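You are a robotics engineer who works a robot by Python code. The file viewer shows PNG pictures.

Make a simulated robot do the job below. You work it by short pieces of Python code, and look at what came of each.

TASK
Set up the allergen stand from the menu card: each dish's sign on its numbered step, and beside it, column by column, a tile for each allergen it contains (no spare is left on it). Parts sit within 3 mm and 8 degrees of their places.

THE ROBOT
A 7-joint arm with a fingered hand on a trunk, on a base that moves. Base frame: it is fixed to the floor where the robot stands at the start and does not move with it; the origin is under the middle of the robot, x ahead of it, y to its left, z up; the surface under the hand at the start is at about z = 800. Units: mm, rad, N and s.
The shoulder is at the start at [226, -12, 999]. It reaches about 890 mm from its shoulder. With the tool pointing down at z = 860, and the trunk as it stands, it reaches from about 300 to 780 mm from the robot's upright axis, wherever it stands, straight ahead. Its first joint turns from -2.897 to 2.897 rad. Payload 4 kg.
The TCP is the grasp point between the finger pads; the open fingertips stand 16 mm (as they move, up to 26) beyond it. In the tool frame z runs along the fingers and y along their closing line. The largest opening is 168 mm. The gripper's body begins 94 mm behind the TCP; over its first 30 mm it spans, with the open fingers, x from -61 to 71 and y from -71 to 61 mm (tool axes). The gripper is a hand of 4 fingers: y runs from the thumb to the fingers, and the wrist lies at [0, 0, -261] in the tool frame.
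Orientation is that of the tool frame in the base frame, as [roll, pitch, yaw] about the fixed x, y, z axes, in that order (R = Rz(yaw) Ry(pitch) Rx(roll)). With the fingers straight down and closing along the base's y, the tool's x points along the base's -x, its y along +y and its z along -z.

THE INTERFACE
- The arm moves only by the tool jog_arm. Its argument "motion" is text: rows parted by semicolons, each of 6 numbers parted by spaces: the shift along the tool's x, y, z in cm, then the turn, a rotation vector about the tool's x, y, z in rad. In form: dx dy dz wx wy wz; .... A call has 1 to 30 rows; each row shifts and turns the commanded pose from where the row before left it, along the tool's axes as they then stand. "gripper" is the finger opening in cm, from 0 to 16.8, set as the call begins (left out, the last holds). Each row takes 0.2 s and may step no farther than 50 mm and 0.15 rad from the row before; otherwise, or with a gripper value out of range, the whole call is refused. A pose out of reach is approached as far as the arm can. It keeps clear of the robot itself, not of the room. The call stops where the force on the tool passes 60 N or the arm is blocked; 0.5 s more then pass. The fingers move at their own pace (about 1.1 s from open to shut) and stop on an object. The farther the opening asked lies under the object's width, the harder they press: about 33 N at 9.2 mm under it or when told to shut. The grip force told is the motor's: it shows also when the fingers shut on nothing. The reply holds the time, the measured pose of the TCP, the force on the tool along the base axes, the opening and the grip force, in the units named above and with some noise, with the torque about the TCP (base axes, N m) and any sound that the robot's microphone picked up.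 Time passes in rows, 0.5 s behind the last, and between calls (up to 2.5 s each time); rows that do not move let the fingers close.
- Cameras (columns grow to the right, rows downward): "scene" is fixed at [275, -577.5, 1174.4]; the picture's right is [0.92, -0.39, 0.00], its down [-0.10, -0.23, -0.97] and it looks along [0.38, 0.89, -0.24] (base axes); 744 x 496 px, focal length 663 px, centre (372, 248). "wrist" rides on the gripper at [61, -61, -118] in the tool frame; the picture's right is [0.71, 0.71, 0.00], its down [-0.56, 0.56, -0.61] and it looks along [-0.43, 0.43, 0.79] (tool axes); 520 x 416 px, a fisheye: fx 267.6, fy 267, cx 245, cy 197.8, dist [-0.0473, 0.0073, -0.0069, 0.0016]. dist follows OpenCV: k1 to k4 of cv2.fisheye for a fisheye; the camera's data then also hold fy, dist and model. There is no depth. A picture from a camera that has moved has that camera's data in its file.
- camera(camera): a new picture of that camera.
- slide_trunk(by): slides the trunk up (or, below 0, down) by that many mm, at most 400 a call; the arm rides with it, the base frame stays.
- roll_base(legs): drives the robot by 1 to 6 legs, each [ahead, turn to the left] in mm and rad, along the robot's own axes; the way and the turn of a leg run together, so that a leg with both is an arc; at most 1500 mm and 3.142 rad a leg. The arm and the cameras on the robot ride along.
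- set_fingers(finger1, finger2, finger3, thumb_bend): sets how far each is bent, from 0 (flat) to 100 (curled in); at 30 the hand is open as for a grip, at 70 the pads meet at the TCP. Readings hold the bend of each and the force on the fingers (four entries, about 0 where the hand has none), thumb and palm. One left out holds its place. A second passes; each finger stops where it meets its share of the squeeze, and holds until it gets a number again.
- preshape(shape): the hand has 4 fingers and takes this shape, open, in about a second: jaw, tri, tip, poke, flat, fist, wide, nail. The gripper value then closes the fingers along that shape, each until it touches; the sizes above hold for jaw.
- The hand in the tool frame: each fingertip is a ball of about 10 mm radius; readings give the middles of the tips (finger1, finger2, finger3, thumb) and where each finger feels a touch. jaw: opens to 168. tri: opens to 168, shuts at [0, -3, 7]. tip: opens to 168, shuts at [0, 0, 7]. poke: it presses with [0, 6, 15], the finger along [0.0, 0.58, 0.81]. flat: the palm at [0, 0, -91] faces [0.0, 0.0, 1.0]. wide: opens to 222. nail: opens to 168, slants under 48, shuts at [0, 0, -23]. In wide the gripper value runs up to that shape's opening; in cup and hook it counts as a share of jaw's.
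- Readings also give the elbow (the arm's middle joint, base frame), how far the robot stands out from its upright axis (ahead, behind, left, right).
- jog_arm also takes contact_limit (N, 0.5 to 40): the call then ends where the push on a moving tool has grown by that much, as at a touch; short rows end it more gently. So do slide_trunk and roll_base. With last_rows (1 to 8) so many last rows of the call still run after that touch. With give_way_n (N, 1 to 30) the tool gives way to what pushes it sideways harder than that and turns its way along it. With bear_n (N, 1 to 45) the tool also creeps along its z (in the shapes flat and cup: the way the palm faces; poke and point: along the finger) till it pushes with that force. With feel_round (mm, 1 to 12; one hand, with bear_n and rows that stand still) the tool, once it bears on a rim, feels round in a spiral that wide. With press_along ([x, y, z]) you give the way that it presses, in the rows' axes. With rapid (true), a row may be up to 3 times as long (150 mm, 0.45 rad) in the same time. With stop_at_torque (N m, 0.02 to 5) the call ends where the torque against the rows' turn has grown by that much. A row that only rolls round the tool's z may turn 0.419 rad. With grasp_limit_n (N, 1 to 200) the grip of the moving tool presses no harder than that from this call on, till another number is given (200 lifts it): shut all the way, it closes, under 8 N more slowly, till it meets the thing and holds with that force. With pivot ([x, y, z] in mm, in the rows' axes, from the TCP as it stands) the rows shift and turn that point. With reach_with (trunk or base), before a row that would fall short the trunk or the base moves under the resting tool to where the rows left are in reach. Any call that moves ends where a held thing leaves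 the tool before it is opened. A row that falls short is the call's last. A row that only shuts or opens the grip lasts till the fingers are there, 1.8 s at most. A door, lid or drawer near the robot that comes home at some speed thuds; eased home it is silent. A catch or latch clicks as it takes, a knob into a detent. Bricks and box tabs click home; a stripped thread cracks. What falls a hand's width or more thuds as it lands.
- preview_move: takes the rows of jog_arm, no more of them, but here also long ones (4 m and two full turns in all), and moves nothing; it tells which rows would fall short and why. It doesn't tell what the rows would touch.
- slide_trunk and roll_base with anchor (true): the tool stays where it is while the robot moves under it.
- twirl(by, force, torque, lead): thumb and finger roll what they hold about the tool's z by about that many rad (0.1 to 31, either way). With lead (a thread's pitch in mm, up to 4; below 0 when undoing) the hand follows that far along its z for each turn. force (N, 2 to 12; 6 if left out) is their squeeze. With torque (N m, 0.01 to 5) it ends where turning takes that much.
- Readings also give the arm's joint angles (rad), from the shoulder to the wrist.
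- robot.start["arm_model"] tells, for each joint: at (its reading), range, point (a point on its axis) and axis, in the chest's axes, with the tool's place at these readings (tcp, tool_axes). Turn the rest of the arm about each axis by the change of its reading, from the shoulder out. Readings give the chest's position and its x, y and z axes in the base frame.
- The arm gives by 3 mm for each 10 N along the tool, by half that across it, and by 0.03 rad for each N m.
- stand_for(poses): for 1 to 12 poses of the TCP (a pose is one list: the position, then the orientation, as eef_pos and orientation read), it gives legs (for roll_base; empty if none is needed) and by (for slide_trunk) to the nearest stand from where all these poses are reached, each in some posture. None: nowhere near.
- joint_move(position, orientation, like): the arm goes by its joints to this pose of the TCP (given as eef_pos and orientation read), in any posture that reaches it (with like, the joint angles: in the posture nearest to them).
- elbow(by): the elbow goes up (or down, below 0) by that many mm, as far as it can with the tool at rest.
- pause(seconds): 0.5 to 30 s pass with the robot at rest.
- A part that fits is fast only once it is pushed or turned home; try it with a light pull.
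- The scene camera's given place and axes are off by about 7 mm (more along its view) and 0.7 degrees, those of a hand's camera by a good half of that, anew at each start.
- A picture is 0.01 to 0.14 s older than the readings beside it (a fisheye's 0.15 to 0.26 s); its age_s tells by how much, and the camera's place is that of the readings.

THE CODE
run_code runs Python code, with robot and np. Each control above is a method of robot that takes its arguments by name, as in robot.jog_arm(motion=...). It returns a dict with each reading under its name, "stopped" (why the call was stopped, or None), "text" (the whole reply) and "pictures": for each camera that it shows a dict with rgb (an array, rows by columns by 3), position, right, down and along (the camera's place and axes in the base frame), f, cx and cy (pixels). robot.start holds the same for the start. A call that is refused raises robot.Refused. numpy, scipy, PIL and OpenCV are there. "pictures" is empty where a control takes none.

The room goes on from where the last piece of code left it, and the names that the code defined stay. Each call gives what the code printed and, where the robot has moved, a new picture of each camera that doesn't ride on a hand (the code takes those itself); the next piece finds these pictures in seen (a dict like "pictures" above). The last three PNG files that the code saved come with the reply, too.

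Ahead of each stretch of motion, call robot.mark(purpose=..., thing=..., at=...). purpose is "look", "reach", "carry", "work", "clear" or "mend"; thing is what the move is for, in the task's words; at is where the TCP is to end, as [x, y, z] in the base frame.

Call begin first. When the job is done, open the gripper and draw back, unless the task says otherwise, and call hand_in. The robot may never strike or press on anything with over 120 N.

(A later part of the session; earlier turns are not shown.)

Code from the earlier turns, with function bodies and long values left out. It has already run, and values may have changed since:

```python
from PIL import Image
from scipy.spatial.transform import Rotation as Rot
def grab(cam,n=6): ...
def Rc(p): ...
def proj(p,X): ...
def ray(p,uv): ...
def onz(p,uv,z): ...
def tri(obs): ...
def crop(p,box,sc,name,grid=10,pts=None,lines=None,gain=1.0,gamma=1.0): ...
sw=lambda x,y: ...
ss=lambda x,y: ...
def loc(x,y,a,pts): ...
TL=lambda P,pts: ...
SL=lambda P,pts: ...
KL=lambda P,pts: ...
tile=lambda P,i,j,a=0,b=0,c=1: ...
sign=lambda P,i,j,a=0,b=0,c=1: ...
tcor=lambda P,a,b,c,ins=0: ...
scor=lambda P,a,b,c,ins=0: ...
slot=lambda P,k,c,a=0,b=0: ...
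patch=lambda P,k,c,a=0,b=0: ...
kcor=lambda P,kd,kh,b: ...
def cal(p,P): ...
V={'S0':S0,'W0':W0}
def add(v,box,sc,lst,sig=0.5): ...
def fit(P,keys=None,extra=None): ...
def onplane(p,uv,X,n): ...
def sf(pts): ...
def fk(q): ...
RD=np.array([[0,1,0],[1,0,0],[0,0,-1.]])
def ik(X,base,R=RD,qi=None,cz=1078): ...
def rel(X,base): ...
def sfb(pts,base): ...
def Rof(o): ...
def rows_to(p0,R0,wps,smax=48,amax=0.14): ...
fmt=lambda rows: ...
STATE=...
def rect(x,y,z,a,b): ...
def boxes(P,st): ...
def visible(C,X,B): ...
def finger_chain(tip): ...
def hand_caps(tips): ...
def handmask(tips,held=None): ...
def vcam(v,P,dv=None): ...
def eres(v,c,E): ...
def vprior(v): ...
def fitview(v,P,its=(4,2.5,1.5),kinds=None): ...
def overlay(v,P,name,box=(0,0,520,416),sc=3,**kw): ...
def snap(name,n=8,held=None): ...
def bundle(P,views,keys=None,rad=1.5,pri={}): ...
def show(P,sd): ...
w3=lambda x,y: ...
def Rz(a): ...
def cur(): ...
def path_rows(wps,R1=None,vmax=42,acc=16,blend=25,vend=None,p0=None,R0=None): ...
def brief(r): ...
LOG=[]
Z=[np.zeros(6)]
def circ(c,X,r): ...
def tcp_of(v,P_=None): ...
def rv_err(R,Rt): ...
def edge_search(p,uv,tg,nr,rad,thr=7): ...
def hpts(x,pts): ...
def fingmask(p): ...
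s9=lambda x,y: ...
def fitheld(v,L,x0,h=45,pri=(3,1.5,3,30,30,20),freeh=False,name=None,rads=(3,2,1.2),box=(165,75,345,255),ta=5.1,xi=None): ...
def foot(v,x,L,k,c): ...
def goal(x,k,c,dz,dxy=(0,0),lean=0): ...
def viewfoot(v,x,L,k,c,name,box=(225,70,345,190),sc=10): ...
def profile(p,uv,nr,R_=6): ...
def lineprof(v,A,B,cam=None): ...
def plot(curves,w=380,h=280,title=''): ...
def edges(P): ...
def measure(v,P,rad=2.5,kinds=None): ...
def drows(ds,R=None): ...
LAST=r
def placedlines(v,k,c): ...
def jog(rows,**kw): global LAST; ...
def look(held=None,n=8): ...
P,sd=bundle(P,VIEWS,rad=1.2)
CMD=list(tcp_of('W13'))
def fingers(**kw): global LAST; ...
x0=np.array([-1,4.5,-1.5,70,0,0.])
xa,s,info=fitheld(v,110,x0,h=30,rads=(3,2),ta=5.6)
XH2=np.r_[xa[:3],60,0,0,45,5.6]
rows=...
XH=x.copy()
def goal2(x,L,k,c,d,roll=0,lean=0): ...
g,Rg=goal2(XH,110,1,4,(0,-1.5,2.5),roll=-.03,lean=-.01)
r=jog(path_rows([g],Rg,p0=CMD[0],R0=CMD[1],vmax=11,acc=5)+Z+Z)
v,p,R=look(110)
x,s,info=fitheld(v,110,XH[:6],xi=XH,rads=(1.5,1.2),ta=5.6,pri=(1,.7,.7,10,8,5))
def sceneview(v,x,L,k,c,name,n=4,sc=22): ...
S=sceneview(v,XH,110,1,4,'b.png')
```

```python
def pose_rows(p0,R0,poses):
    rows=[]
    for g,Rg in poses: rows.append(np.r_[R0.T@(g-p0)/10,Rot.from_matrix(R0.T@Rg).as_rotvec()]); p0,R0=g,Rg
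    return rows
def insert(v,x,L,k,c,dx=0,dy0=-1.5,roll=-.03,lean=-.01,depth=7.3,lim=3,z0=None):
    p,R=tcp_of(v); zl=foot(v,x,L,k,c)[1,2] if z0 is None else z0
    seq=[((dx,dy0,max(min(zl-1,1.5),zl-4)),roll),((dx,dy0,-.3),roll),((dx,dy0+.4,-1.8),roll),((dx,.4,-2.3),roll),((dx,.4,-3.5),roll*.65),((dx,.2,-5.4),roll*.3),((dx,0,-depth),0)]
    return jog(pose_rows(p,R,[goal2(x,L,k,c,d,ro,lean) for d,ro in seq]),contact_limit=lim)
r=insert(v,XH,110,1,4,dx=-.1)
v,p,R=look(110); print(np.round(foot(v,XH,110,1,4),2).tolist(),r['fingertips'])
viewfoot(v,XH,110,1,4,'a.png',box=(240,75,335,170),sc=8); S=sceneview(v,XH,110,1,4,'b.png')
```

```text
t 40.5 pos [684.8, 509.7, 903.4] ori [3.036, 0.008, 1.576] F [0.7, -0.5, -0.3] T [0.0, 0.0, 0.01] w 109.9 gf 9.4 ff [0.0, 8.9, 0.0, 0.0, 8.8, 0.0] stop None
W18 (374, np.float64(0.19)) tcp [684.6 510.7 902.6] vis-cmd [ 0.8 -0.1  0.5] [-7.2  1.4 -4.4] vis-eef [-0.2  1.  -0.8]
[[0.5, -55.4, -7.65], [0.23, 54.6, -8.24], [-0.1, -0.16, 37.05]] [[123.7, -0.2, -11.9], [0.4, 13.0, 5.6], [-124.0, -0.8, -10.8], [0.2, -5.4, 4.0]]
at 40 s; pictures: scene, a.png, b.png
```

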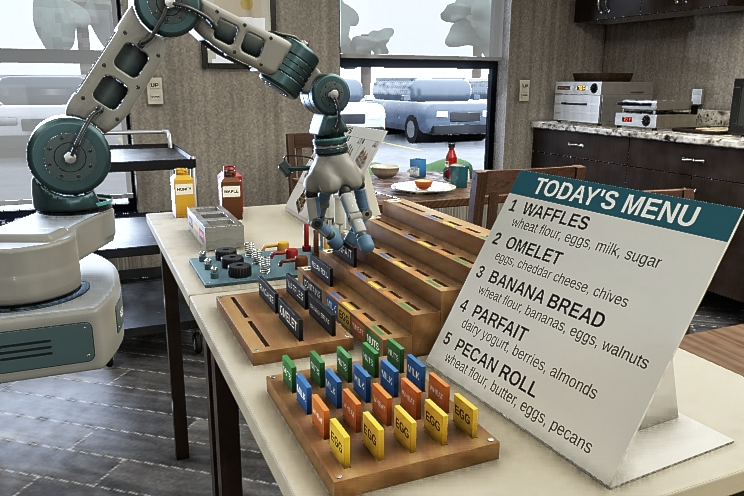

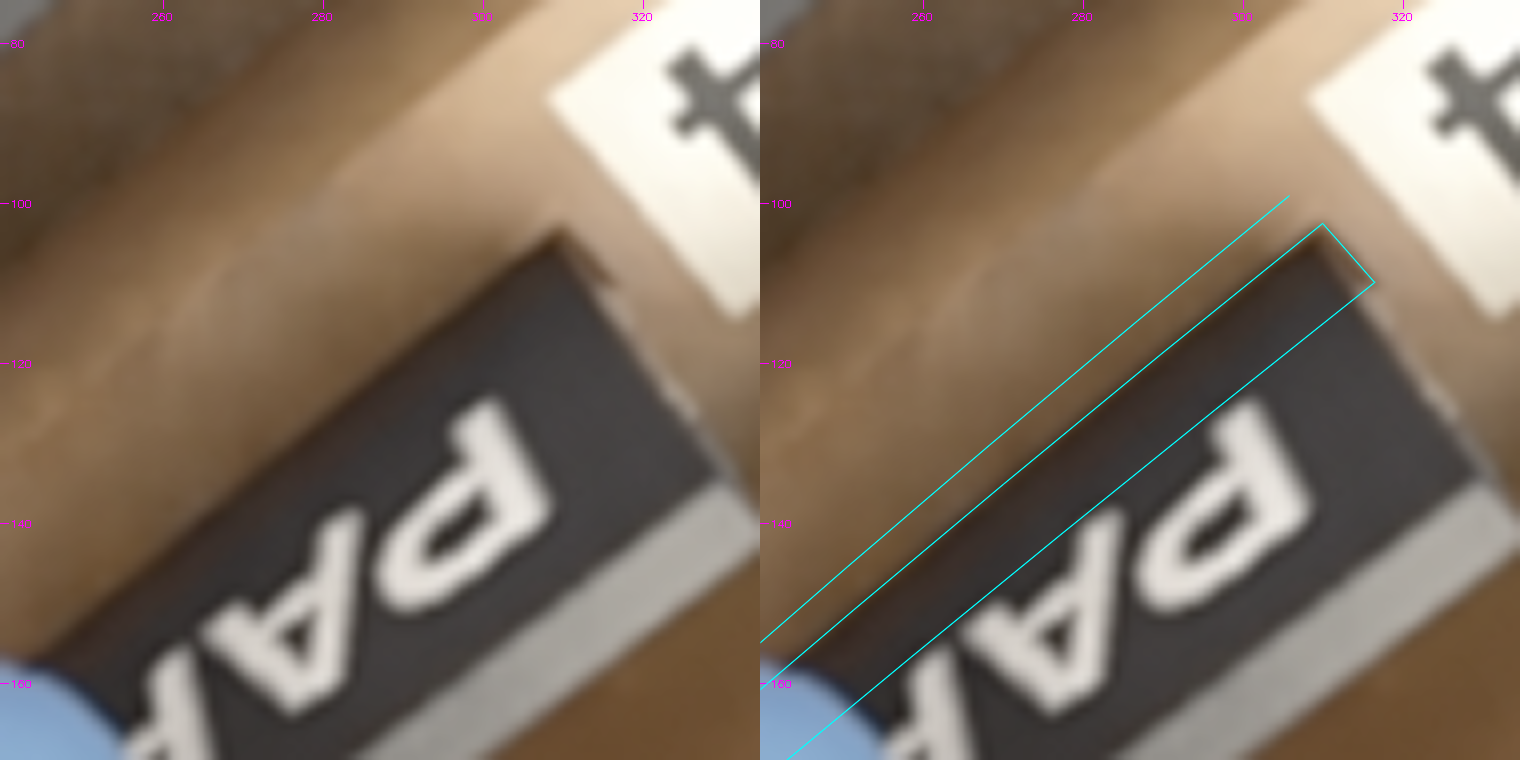

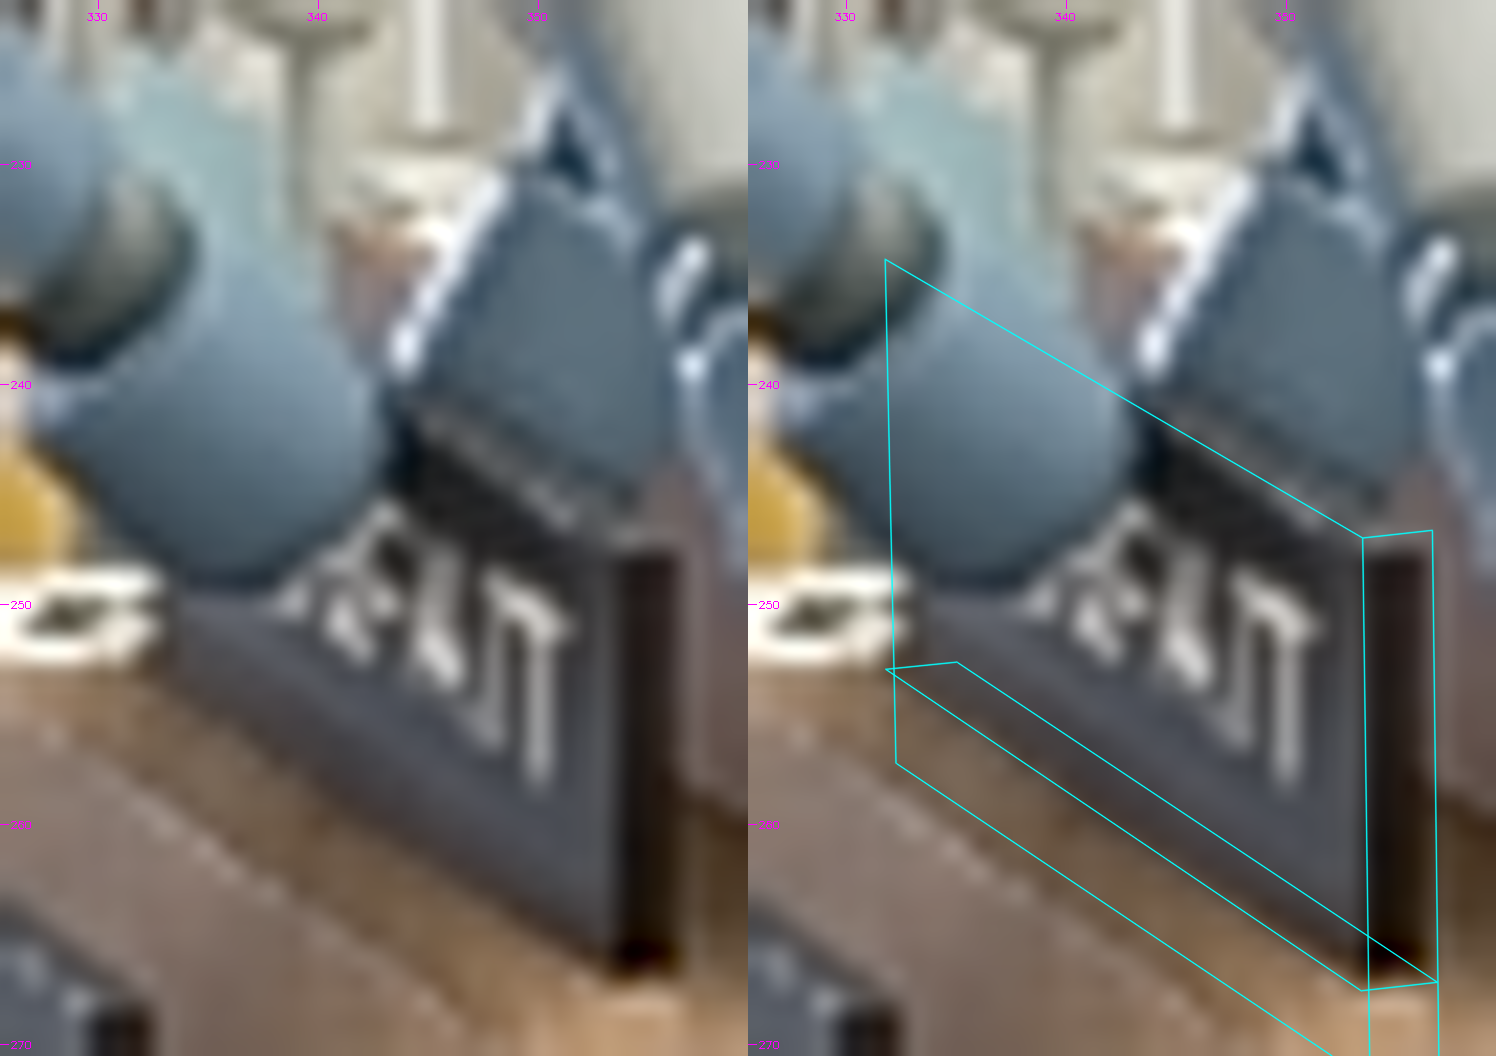

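```python
robot.mark(purpose='clear',thing='PARFAIT sign',at=[float(a) for a in CMD[0]+[0,0,30]])
r=fingers(finger2=67,thumb_bend=67); STATE['placed'].add((1,4))
v,p,R=look(); crop(V[v],(150,60,360,270),5,'a.png',grid=20,gamma=.7,lines=placedlines(v,1,4));
print(r['finger forces'])
```

```text
t 41.5 pos [684.8, 510.1, 903.5] ori [3.036, 0.007, 1.578] F [-0.4, 0.8, -0.2] T [0.02, 0.03, 0.01] w 111.2 gf 0.1 ff [0.0, 0.1, 0.0, 0.1, 0.0, 0.1] stop None
[5.0, 67.0, 5.0, 67.0] [[123.7, -0.2, -11.9], [0.1, 15.9, 7.5], [-124.0, -0.8, -10.8], [-0.1, -16.4, 7.7]] None
W19 (359, np.float64(0.18)) tcp [684.3 510.1 902.6] vis-cmd [ 0.5 -0.6  0.5] [-2.2 -1.4 -5.1] vis-eef [-0.5  0.  -0.9]
[0.0, 0.1, 0.0, 0.1, 0.0, 0.1]
at 42 s; pictures: scene, a.png
```

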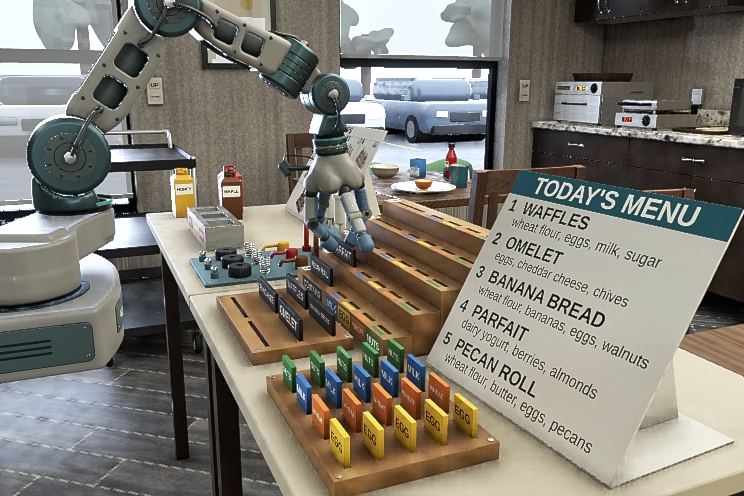

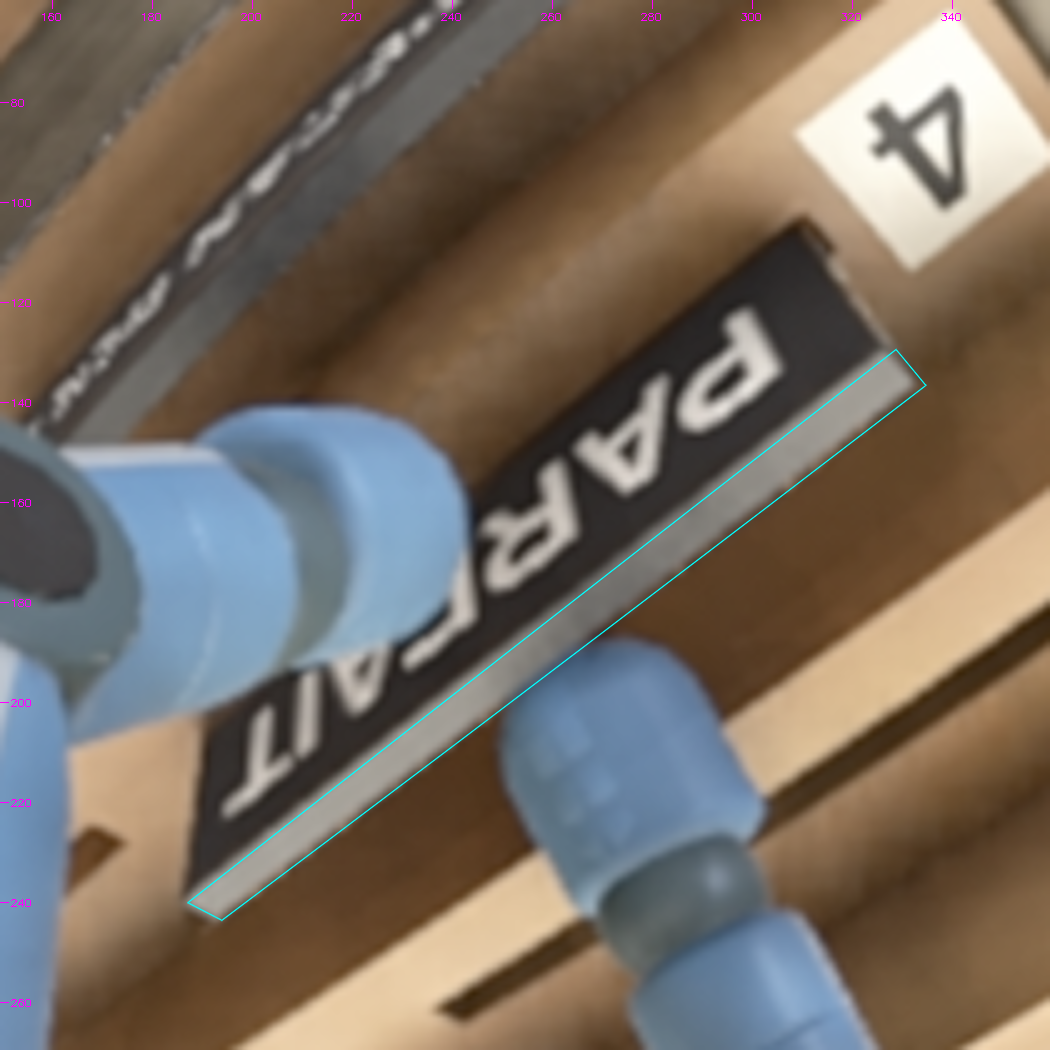

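```python
def reach_sign(i,j,name,off=(0,-1,.7)):
    p,R=CMD; tg=sign(P,i,j)+[0,0,0.5]; RW=Rz(P['sa'])@RD; c=tg+off
    robot.mark(purpose='reach',thing=name,at=[float(x) for x in tg])
    up=p+[-1,0,12]; top=p+[-5,0,36]
    rows=path_rows([up],R,p0=p,R0=R,vmax=8,acc=8)+path_rows([top,[c[0],c[1],max(c[2]+55,top[2]-35)],c+[0,0,14]],RW,p0=up,R0=R,blend=[18,28])+path_rows([c],RW,p0=c+[0,0,14],R0=RW,vmax=7,acc=6)
    r=jog(rows+Z); v,p,R=look(); print(np.round(p-tg,1),rv_err(R,RW)); return v,p,R,tg
v,p,R,tg=reach_sign(2,0,'BANANA BREAD sign'); overlay(v,P,'a.png',sc=2.5);
```

```text
t 44.8 pos [582.2, 324.2, 856.5] ori [-3.141, 0.004, 1.572] F [0.1, -0.2, -1.2] T [-0.01, 0.01, 0.0] w 111.1 gf 0.1 ff [0.2, 0.1, 0.0, 0.0, 0.1, 0.0] stop None
W20 (329, np.float64(0.29)) tcp [582.  323.  858.2] vis-cmd [-0.5  0.1  2.6] [-2.1 -0.8 -2.5] vis-eef [-0.2 -1.2  1.7]
[-0.5 -0.9  3.3] [-2.1 -0.8 -2.5]
at 45 s; pictures: scene, a.png
```

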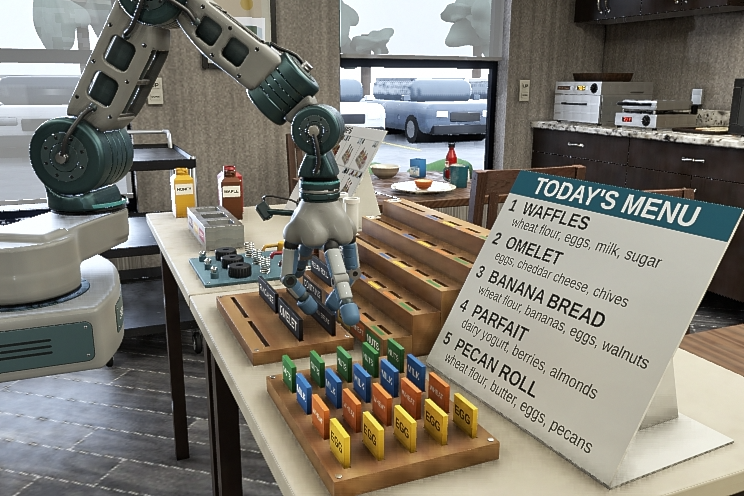

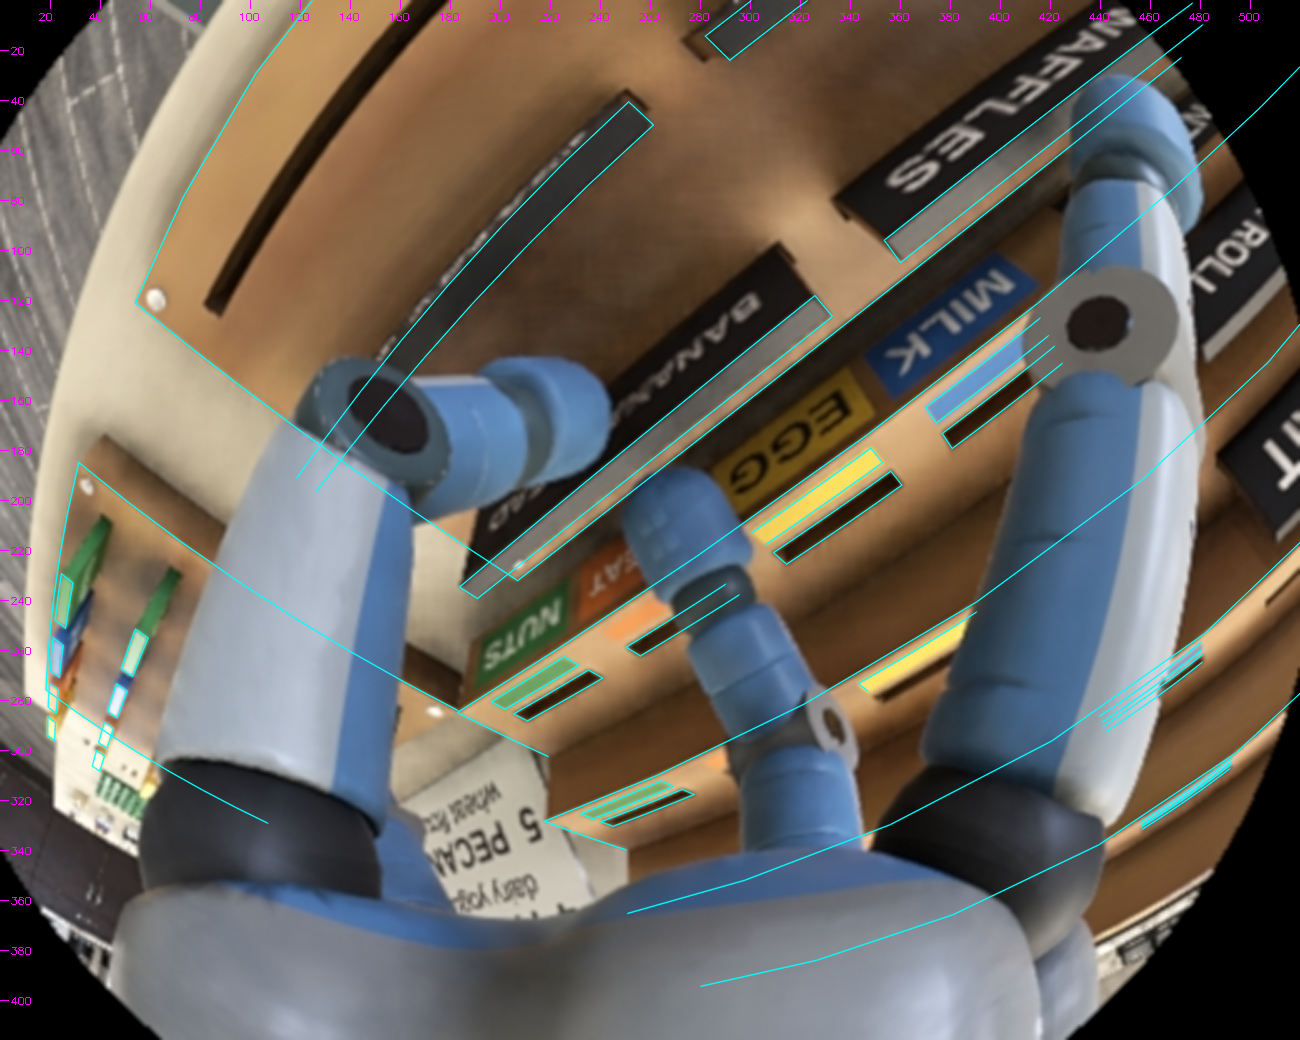

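```python
jog(drows([(-.3,.5,-2.5)]))
r=fingers(finger2=71.5,thumb_bend=71.5)
STATE['signs'].discard((2,0))
v,p,R=look(110); print(np.round(p-tg,1))
crop(V[v],(150,60,360,270),5,'a.png',grid=20,gamma=.7);
```

```text
t 45.4 pos [581.9, 324.3, 853.6] ori [3.141, 0.004, 1.57] F [-0.3, -0.3, -0.2] T [0.02, 0.03, -0.04] w 111.1 gf 0.0 ff [0.1, 0.0, 0.1, 0.0, 0.1, 0.1] stop None
t 46.7 pos [581.9, 324.4, 853.7] ori [3.141, 0.004, 1.572] F [-0.2, -0.8, -0.2] T [-0.01, -0.05, -0.04] w 110.3 gf 7.4 ff [0.0, 7.8, 0.0, 0.1, 7.3, 0.1] stop None
[5.0, 68.0, 5.0, 71.0] [[123.7, -0.2, -11.9], [-0.2, 12.3, 8.3], [-124.0, -0.8, -10.8], [-0.5, -7.5, 6.4]] [None, [0.2, 5.5, 7.1], None, [-0.2, -1.1, 5.1]]
W21 (294, np.float64(0.26)) tcp [582.  323.5 854. ] vis-cmd [-0.3  0.1  0.9] [-1.8 -1.7 -2.5] vis-eef [ 0.1 -0.9  0.3]
[-0.6 -0.4 -0.9]
at 47 s; pictures: scene, a.png
```

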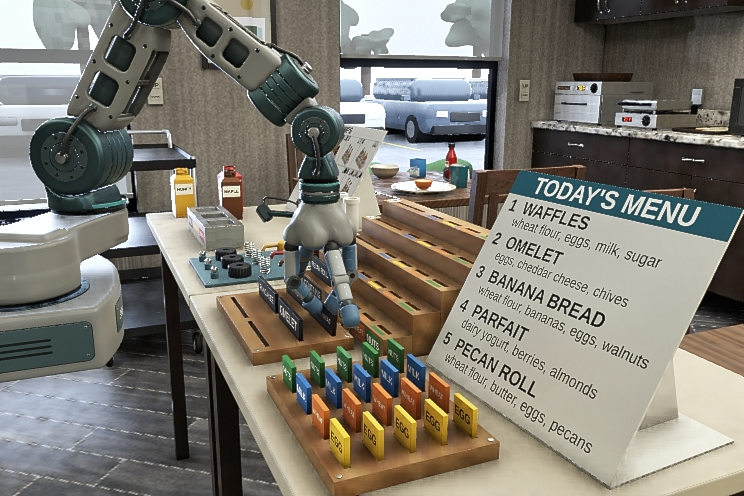

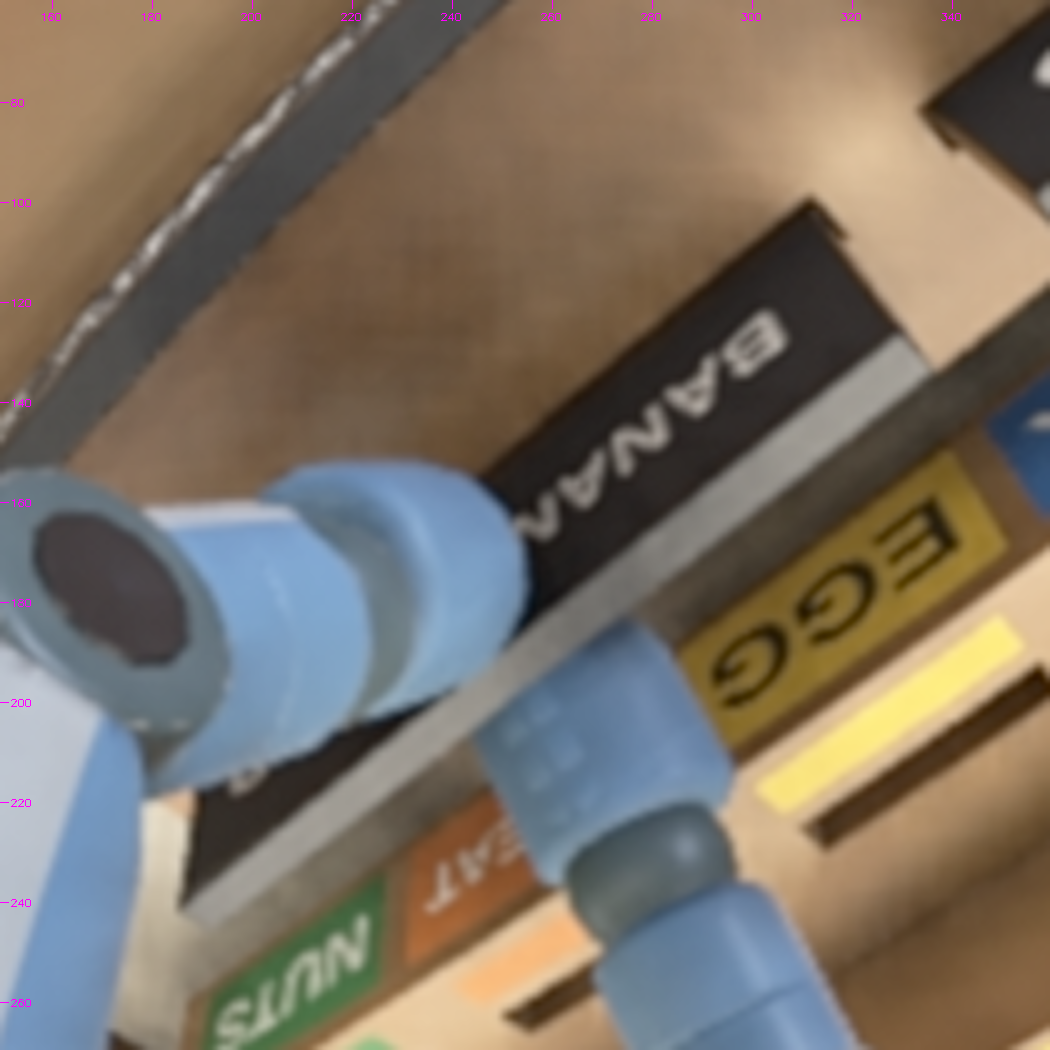

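```python
cs=vcam('S0',P)
BL=onz(cs,[(425.3,361)],P['zt']+2)[0]; BR=onz(cs,[(610,488)],P['zt']+2)[0]; u=(BR-BL)/np.linalg.norm(BR-BL)
TLc=onplane(cs,(520,170),BL,u); print('card',BL,BR,TLc)
def obstacles(st,skip=()):
    B=[(c,Rz(a),np.array(h),'box') for c,a,h in boxes(P,{**st,'tiles':st['tiles']-set(skip)})]
    B.append((TL(P,[0,0,-10])[0],Rz(P['ta']),np.array([92,125,10.]),'track')); B.append((SL(P,[0,0,-10])[0],Rz(P['sa']),np.array([75,135,10.]),'srack'))
    e1=u; e2=(TLc-BL)/np.linalg.norm(TLc-BL); e3=np.cross(e1,e2)
    B.append(((TLc+BR)/2,np.c_[e1,e2,e3],np.array([np.linalg.norm(BR-BL)/2,np.linalg.norm(TLc-BL)/2,2.]),'card'))
    B.append((np.array([765,715,905.]),np.eye(3),np.array([18,64,48.]),'cups')); B.append((np.array([765,715,840.]),np.eye(3),np.array([22,80,45.]),'cupblock')); B.append((np.array([712,675,840.]),np.eye(3),np.array([8,8,38.]),'peg'))
    return B
def handpts(tips):
    pts=[];rad=[];lab=[]
    for n,(a,b,r) in enumerate(hand_caps(tips)[:8]):
        for s in np.linspace(0,1,9): pts.append(a+(b-a)*s); rad.append(12.5 if n%2==0 else (10 if s>.5 else 11)); lab.append(['f1','f2','f3','th'][n//2])
    pts+=[np.array([0,0,-120.]),np.array([0,0,-190.]),np.array([66,-66,-125.])]; rad+=[58,42,25]; lab+=['palm','wrist','cam']
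    return np.array(pts),np.array(rad),lab
def check(rows,x=None,L=None,tips=None,skip=(),start=0,end=None,st=None):
    tips=tips or LAST['fingertips']; pts,rad,lab=handpts(tips)
    if x is not None:
        hp=hpts(x,[(a,0,42) for a in np.linspace(-L/2+3,L/2-3,12)]); pts=np.r_[pts,hp]; rad=np.r_[rad,[3]*12]; lab=lab+['held']*12
    p,R=CMD[0].copy(),CMD[1].copy(); B=obstacles(st or STATE,skip); best={}
    for n,w in enumerate(rows):
        for s in range(4):
            p=p+R@(np.array(w[:3])*2.5); R=R@Rot.from_rotvec(np.array(w[3:])/4).as_matrix()
            if n<start or (end is not None and n>=end): continue
            X=p+pts@R.T
            for c,Rb,h,nm in B:
                q=np.abs((X-c)@Rb)-h; d=np.linalg.norm(np.maximum(q,0),axis=1)+np.minimum(q.max(1),0)-rad
                for i in np.where(d<25)[0]:
                    key=(lab[i],'card' if nm=='card' else 'x')
                    if d[i]<best.get(key,(99,))[0]: best[key]=(round(float(d[i]),1),n,nm,np.round(c).astype(int).tolist())
    return best
def carry_rows(g,Rg,z1,z2=14,lift=18):
    p,R=CMD
    a=path_rows([p+[0,0,lift]],R,p0=p,R0=R,vmax=10,acc=7)
    return a,a+path_rows([[p[0],p[1],z1],g+[0,0,z2],g],Rg,p0=p+[0,0,lift],R0=R,blend=[35,12])
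XH=np.array([0,3.8,-.5,70,0,0,45,5.6]); g,Rg=goal2(XH,110,2,4,(0,-1.5,29),roll=-.03,lean=-.01)
a,rows=carry_rows(g,Rg,925); print(len(rows),check(rows,XH,110,start=len(a)+1)); print(robot.preview_move(motion=fmt(rows))['text'])
```

```text
card [683.97572682 170.74623382 804.32730891] [ 709.31010346 -165.36068363  804.32730891] [ 833.01867107  181.98048664 1065.00546952]
13 {('held', 'x'): (17.5, 4, 'box', [582, 452, 838])}
every row is in reach
fingertips at the last pose, as now bent (base frame): [[732.0, 632.0, 981.0], [745.0, 507.0, 966.0], [731.0, 384.0, 988.0], [725.0, 508.0, 966.0]]
at 47 s; pictures: scene
```

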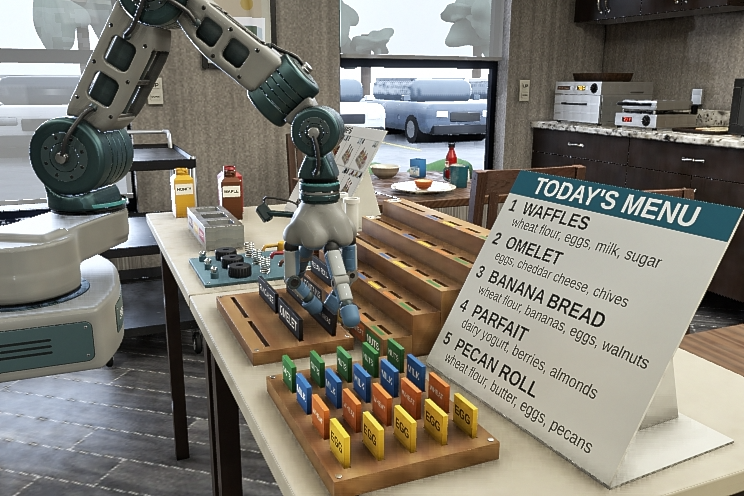

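```python
robot.mark(purpose='carry',thing='BANANA BREAD sign',at=[float(x) for x in goal(XH,2,4,-7)[0]])
r=jog(rows); print(r['fingertips'],r['bend'])
v,p,R=look(110)
x,s,info=fitheld(v,110,XH[:6],rads=(3,2,1.2),ta=5.6,name='a.png',pri=(3,1.5,3,40,15,8)); print(np.round(x,2).tolist(),info); print(np.round(foot(v,x,110,2,4),2).tolist())
```

```text
t 49.7 pos [732.7, 509.5, 971.3] ori [3.063, 0.031, 1.571] F [-0.4, 0.2, -0.1] T [0.0, 0.0, 0.01] w 110.2 gf 7.0 ff [0.1, 7.2, 0.1, 0.0, 7.2, 0.0] stop None
[[123.7, -0.2, -11.9], [0.9, 12.8, 7.0], [-124.0, -0.8, -10.8], [0.6, -6.2, 4.9]] [5.0, 68.0, 5.0, 72.0]
W22 (485, np.float64(0.19)) tcp [733.  509.5 972.4] vis-cmd [1.9 0.9 1. ] [-2.8  1.9 -3.9] vis-eef [ 0.3 -0.   1.1]
[0.29, 4.51, -0.72, 166.17, -4.62, 3.28, 45.0, 5.62] [(0, 80, -0.0), (1, 66, -0.09), (2, 5, 0.05), (3, 3, 0.14), (4, 10, 0.01), (5, 21, 0.76), (6, 39, 0.0)]
[[-2.23, -55.55, 34.15], [-1.41, 54.37, 30.04], [2.14, 1.06, 76.89]]
at 50 s; pictures: scene, a.png
```

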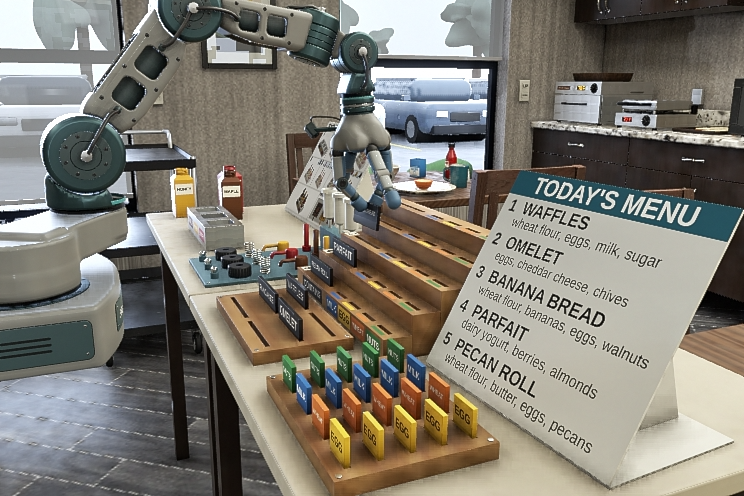

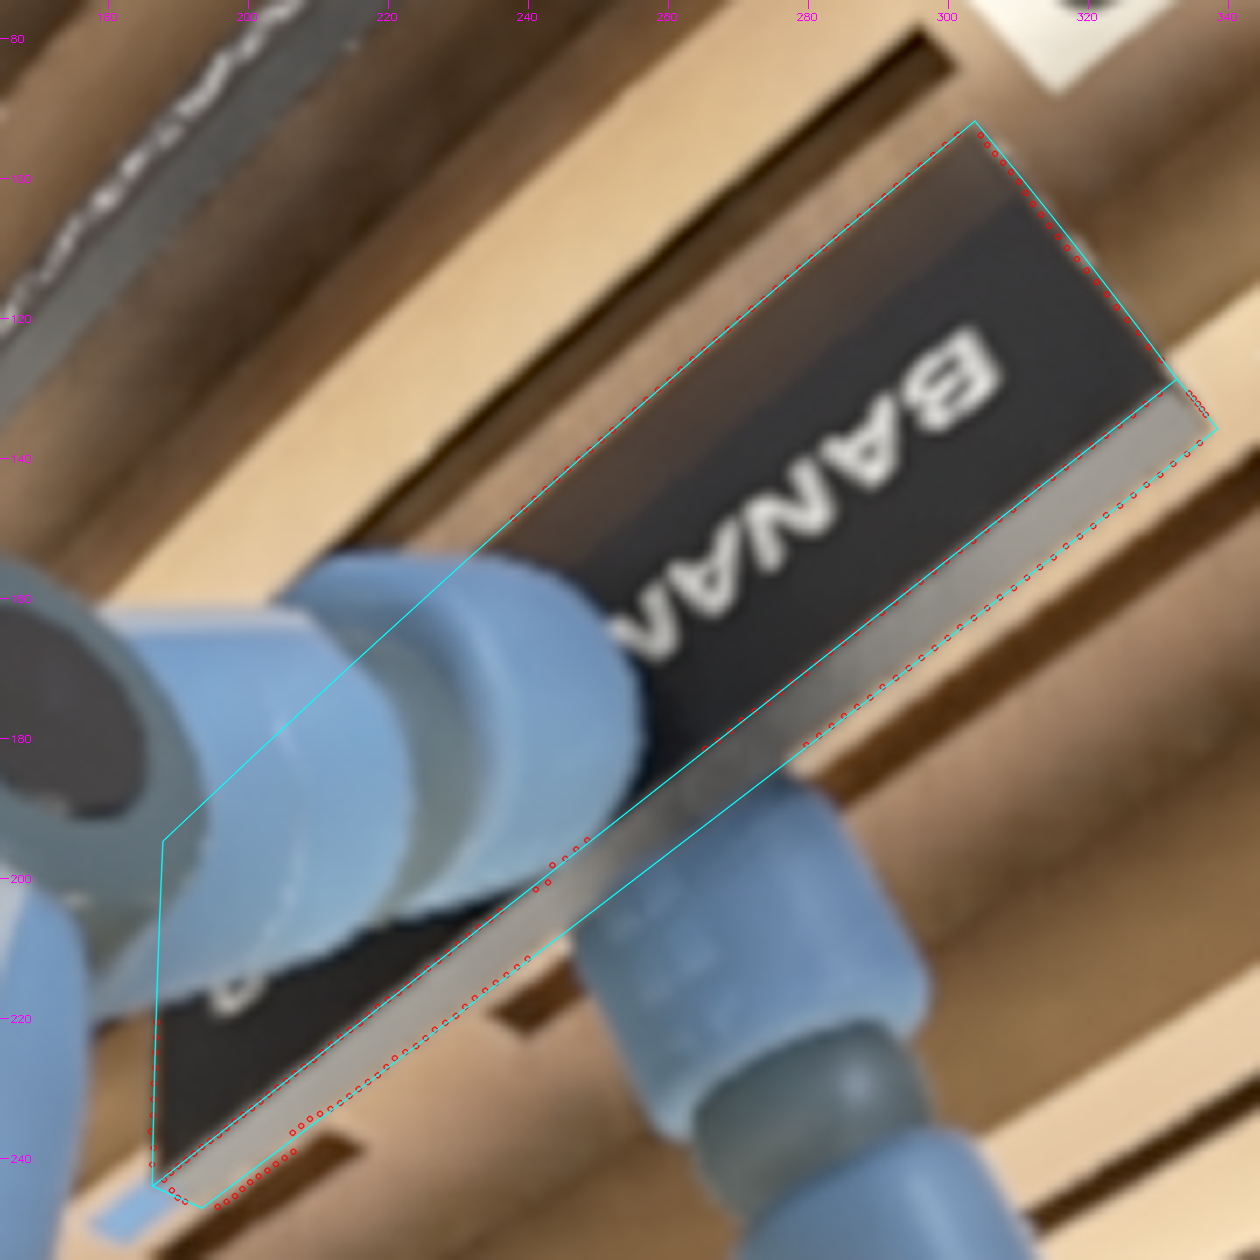

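```python
def hover(x,L,k,c,off,roll,dy0=-1.5,dz=2.5,lean=-.01):
    g,Rg=goal2(x,L,k,c,(0,dy0,dz),roll=roll,lean=lean); rows=path_rows([g-off],Rg,p0=CMD[0],R0=CMD[1],vmax=11,acc=5)
    print(check(rows,None)); return jog(rows+Z+Z)
XH=x.copy(); XH[0]-=0.25
r=hover(XH,110,2,4,np.array([1.2,.3,.8]),-.03); print(r['fingertips'])
v,p,R=look(110); print(np.round(foot(v,XH,110,2,4),2).tolist())
x,s,info=fitheld(v,110,XH[:6],xi=XH,rads=(1.5,1.2),ta=5.6,pri=(1,.7,.7,10,8,5)); print(np.round(x,2).tolist(),info); print(np.round(foot(v,x,110,2,4),2).tolist())
viewfoot(v,XH,110,2,4,'a.png',box=(240,70,335,165),sc=8); S=sceneview(v,XH,110,2,4,'b.png')
```

```text
{('f1', 'x'): (17.6, 3, 'cups', [765, 715, 905]), ('f2', 'x'): (12.4, 4, 'box', [785, 396, 864])}
t 51.3 pos [731.5, 506.9, 945.7] ori [2.963, 0.025, 1.575] F [0.0, 0.6, 0.3] T [0.01, -0.01, 0.0] w 110.2 gf 7.4 ff [0.0, 7.2, 0.0, 0.0, 7.1, 0.1] stop None
[[123.7, -0.2, -11.9], [0.9, 12.8, 7.0], [-124.0, -0.8, -10.8], [0.6, -6.2, 4.9]]
W23 (446, np.float64(0.19)) tcp [731.2 506.8 943.8] vis-cmd [ 1.8 -1.4  0.4] [ 1.8 -0.9 -3.7] vis-eef [-0.3 -0.1 -1.9]
[[0.41, -58.09, 5.33], [0.86, 51.87, 2.23], [0.15, -1.84, 48.76]]
[-0.11, 4.66, -0.51, 167.41, -0.33, 1.06, 45.0, 5.55] [(0, 79, 0.01), (1, 66, 0.0), (2, 5, -0.01), (3, 3, -0.11), (4, 10, -0.15), (5, 21, 0.31), (6, 29, 0.09)]
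[[0.68, -58.06, 4.92], [0.84, 51.91, 2.27], [0.33, -1.99, 48.58]]
at 51 s; pictures: scene, a.png, b.png
```

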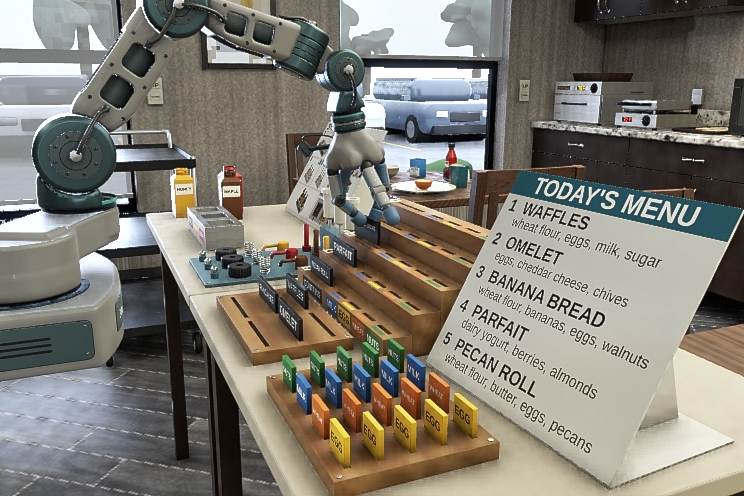

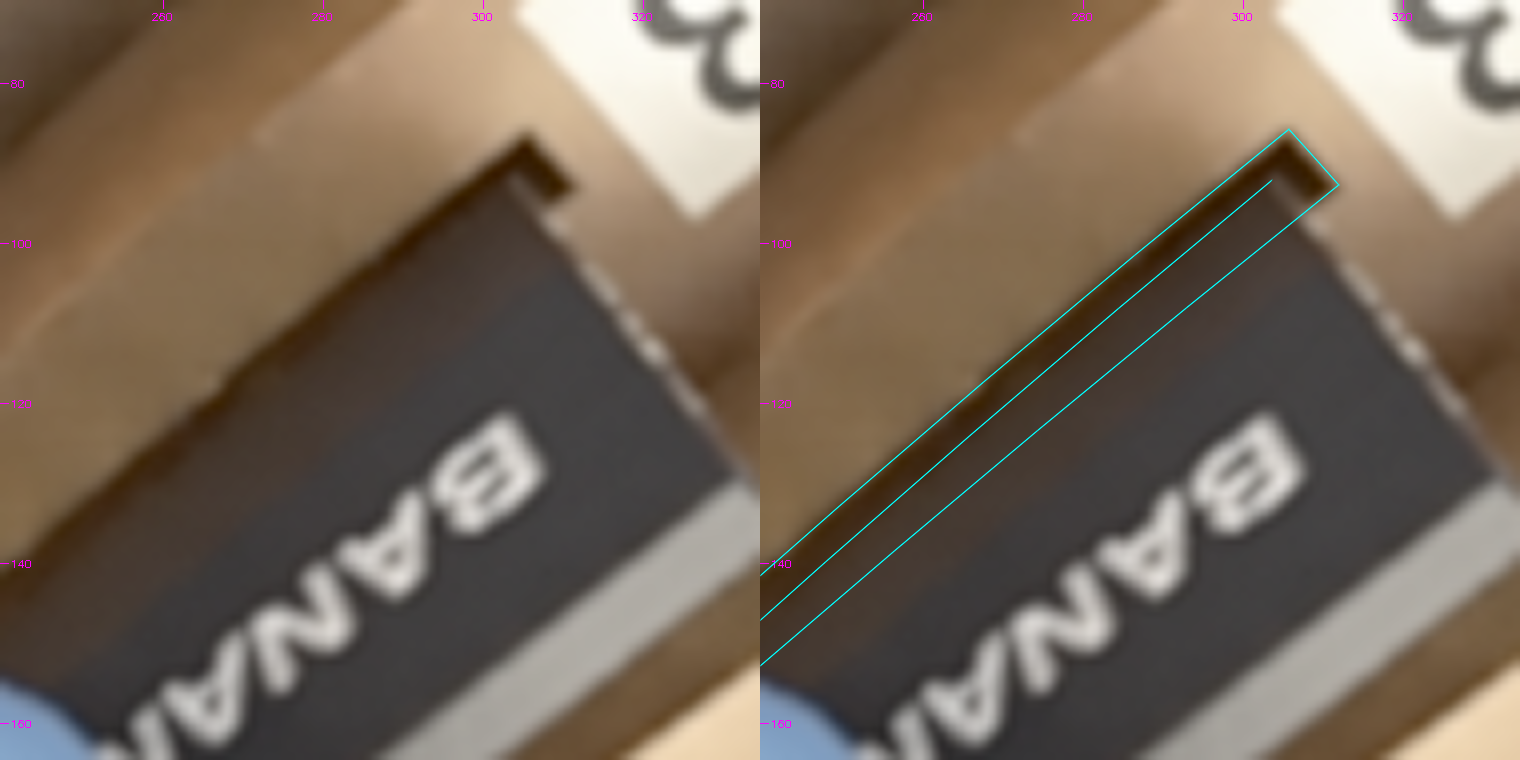

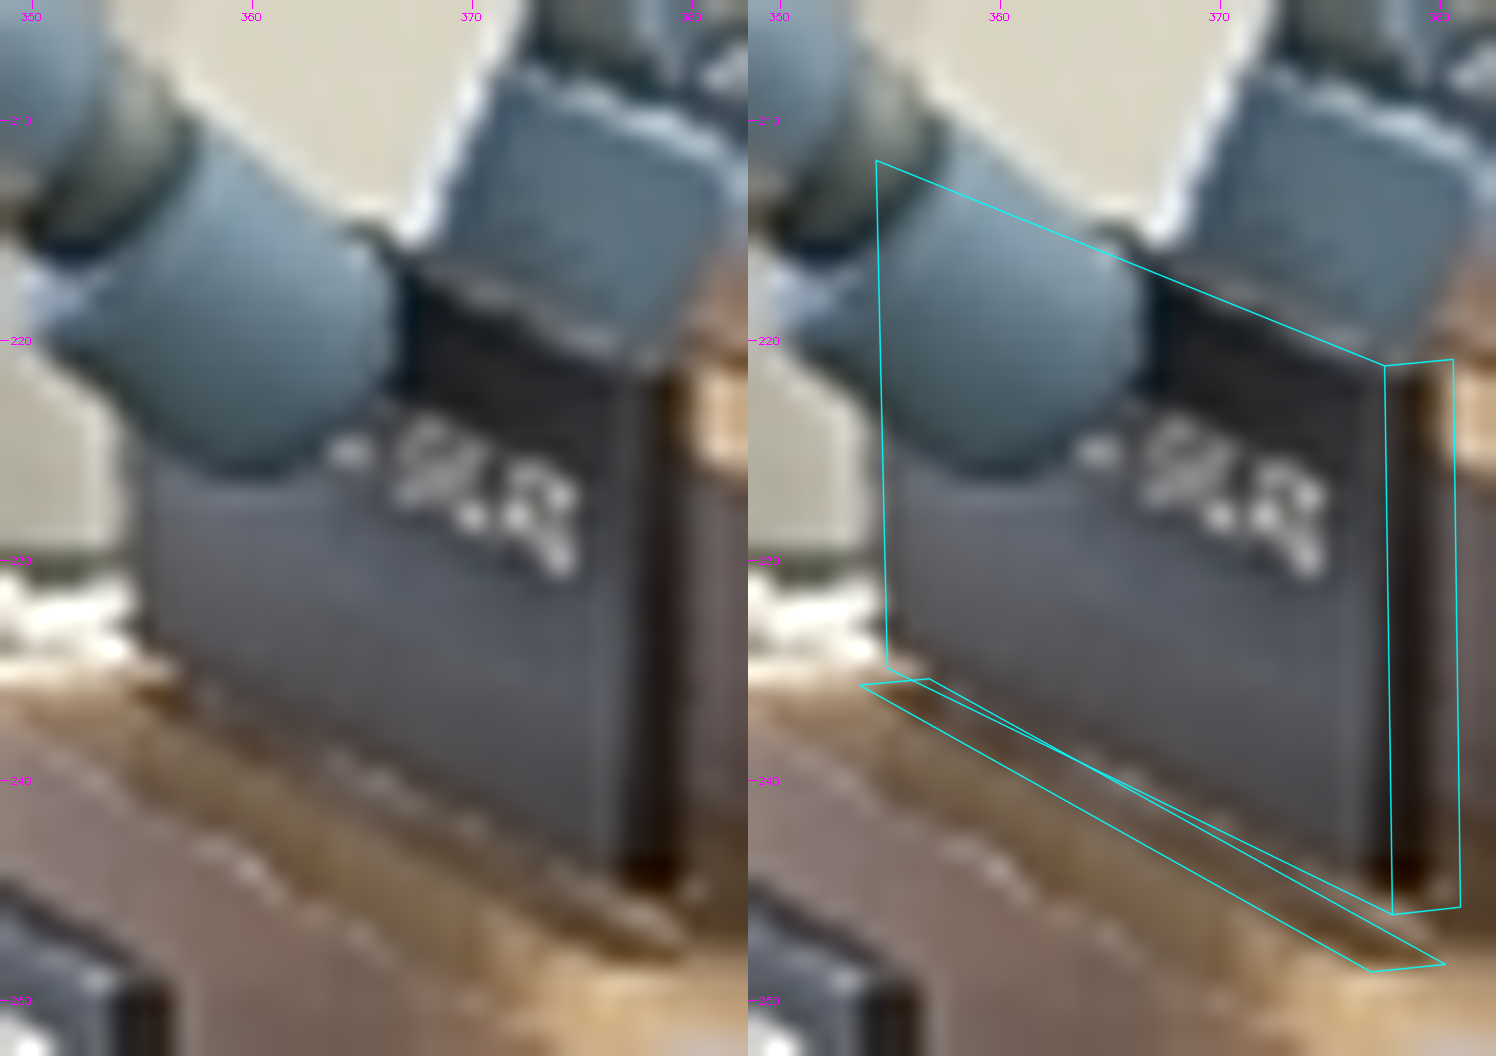

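```python
def tweak(x,L,dry,drz):
    y=x.copy(); y[4]+=dry; y[5]+=drz; y[:3]+=hpts(x,[(L/2,0,45)])[0]-hpts(y,[(L/2,0,45)])[0]; return y
XH2=tweak(XH,110,-10,8); print(np.round(foot(v,XH2,110,2,4),2).tolist())
r=insert(v,XH2,110,2,4,dx=0,dy0=-2)
v,p,R=look(110); print(np.round(foot(v,XH,110,2,4),2).tolist(),r['fingertips'])
S=sceneview(v,XH,110,2,4,'b.png',sc=16)
```

```text
[[-0.56, -58.04, 6.34], [0.86, 51.87, 2.23], [-0.33, -1.4, 49.25]]
t 53.0 pos [730.2, 510.9, 939.7] ori [2.967, 0.018, 1.58] F [0.5, -0.8, 1.3] T [0.0, -0.01, -0.03] w 110.1 gf 7.5 ff [0.1, 7.5, 0.0, 0.1, 7.3, 0.0] stop stopped in row 6: the force on the tool changed by as much as was asked; the commanded pose now lies on the row's line, as far along as the tool got
W24 (442, np.float64(0.21)) tcp [730.1 510.6 939.3] vis-cmd [-0.1 -0.3 -0.4] [-0.5 -1.2  2.1] vis-eef [-0.1 -0.3 -0.4]
[[-0.25, -54.02, 0.54], [-0.64, 55.95, -1.97], [-0.88, 1.99, 44.27]] [[123.7, -0.2, -11.9], [0.9, 12.8, 7.0], [-124.0, -0.8, -10.8], [0.6, -6.2, 4.9]]
at 53 s; pictures: scene, b.png
```

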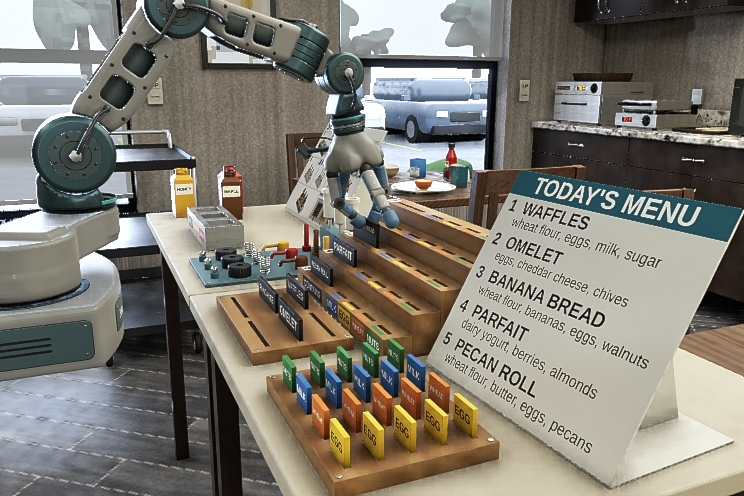

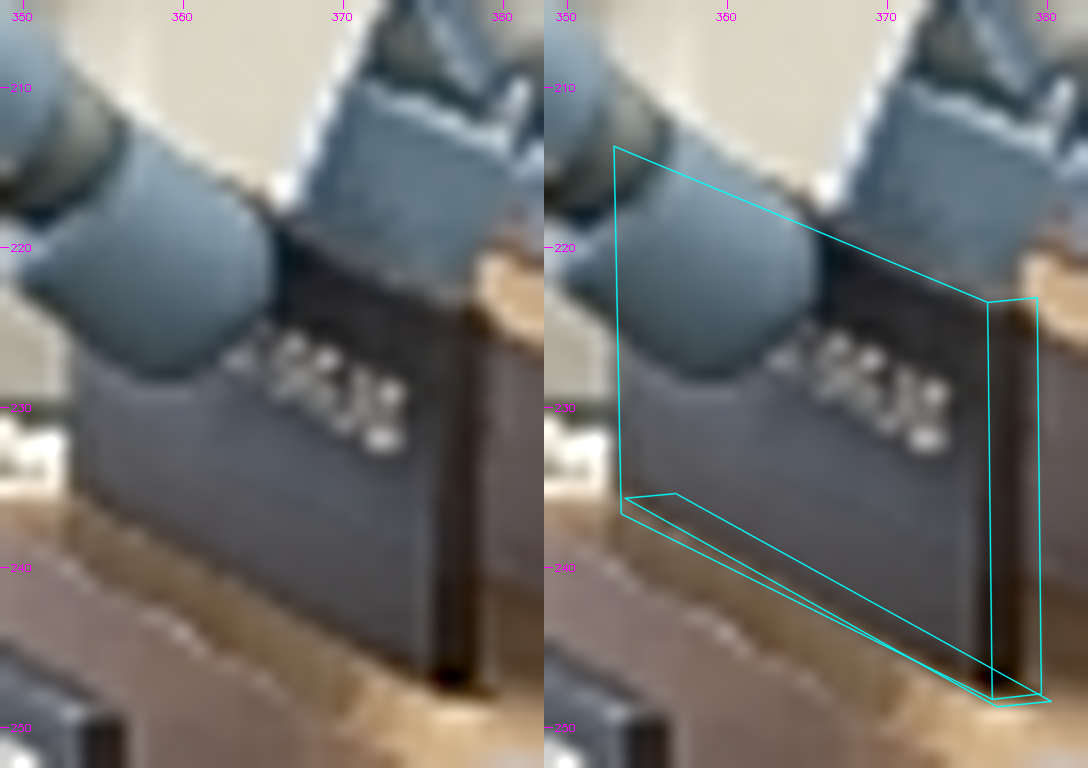

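```python
x,s,info=fitheld(v,110,XH[:6],xi=XH,rads=(2,1.5,1.2),ta=5.6,pri=(2,1,1,20,20,5),name='c.png'); print(np.round(x,2).tolist(),info); print(np.round(foot(v,x,110,2,4),2).tolist())
viewfoot(v,x,110,2,4,'a.png',box=(240,70,335,165),sc=8)
```

```text
[-0.33, 4.94, -0.91, 177.34, 18.3, 4.91, 45.0, 5.55] [(0, 72, 0.02), (1, 66, 0.0), (2, 4, -0.0), (3, 3, -0.07), (4, 10, 0.05), (5, 22, 0.14), (6, 39, 0.01)]
[[-0.34, -53.36, -0.46], [-0.77, 56.64, -0.45], [-0.49, 1.63, 44.55]]
at 53 s; pictures: c.png, a.png
```

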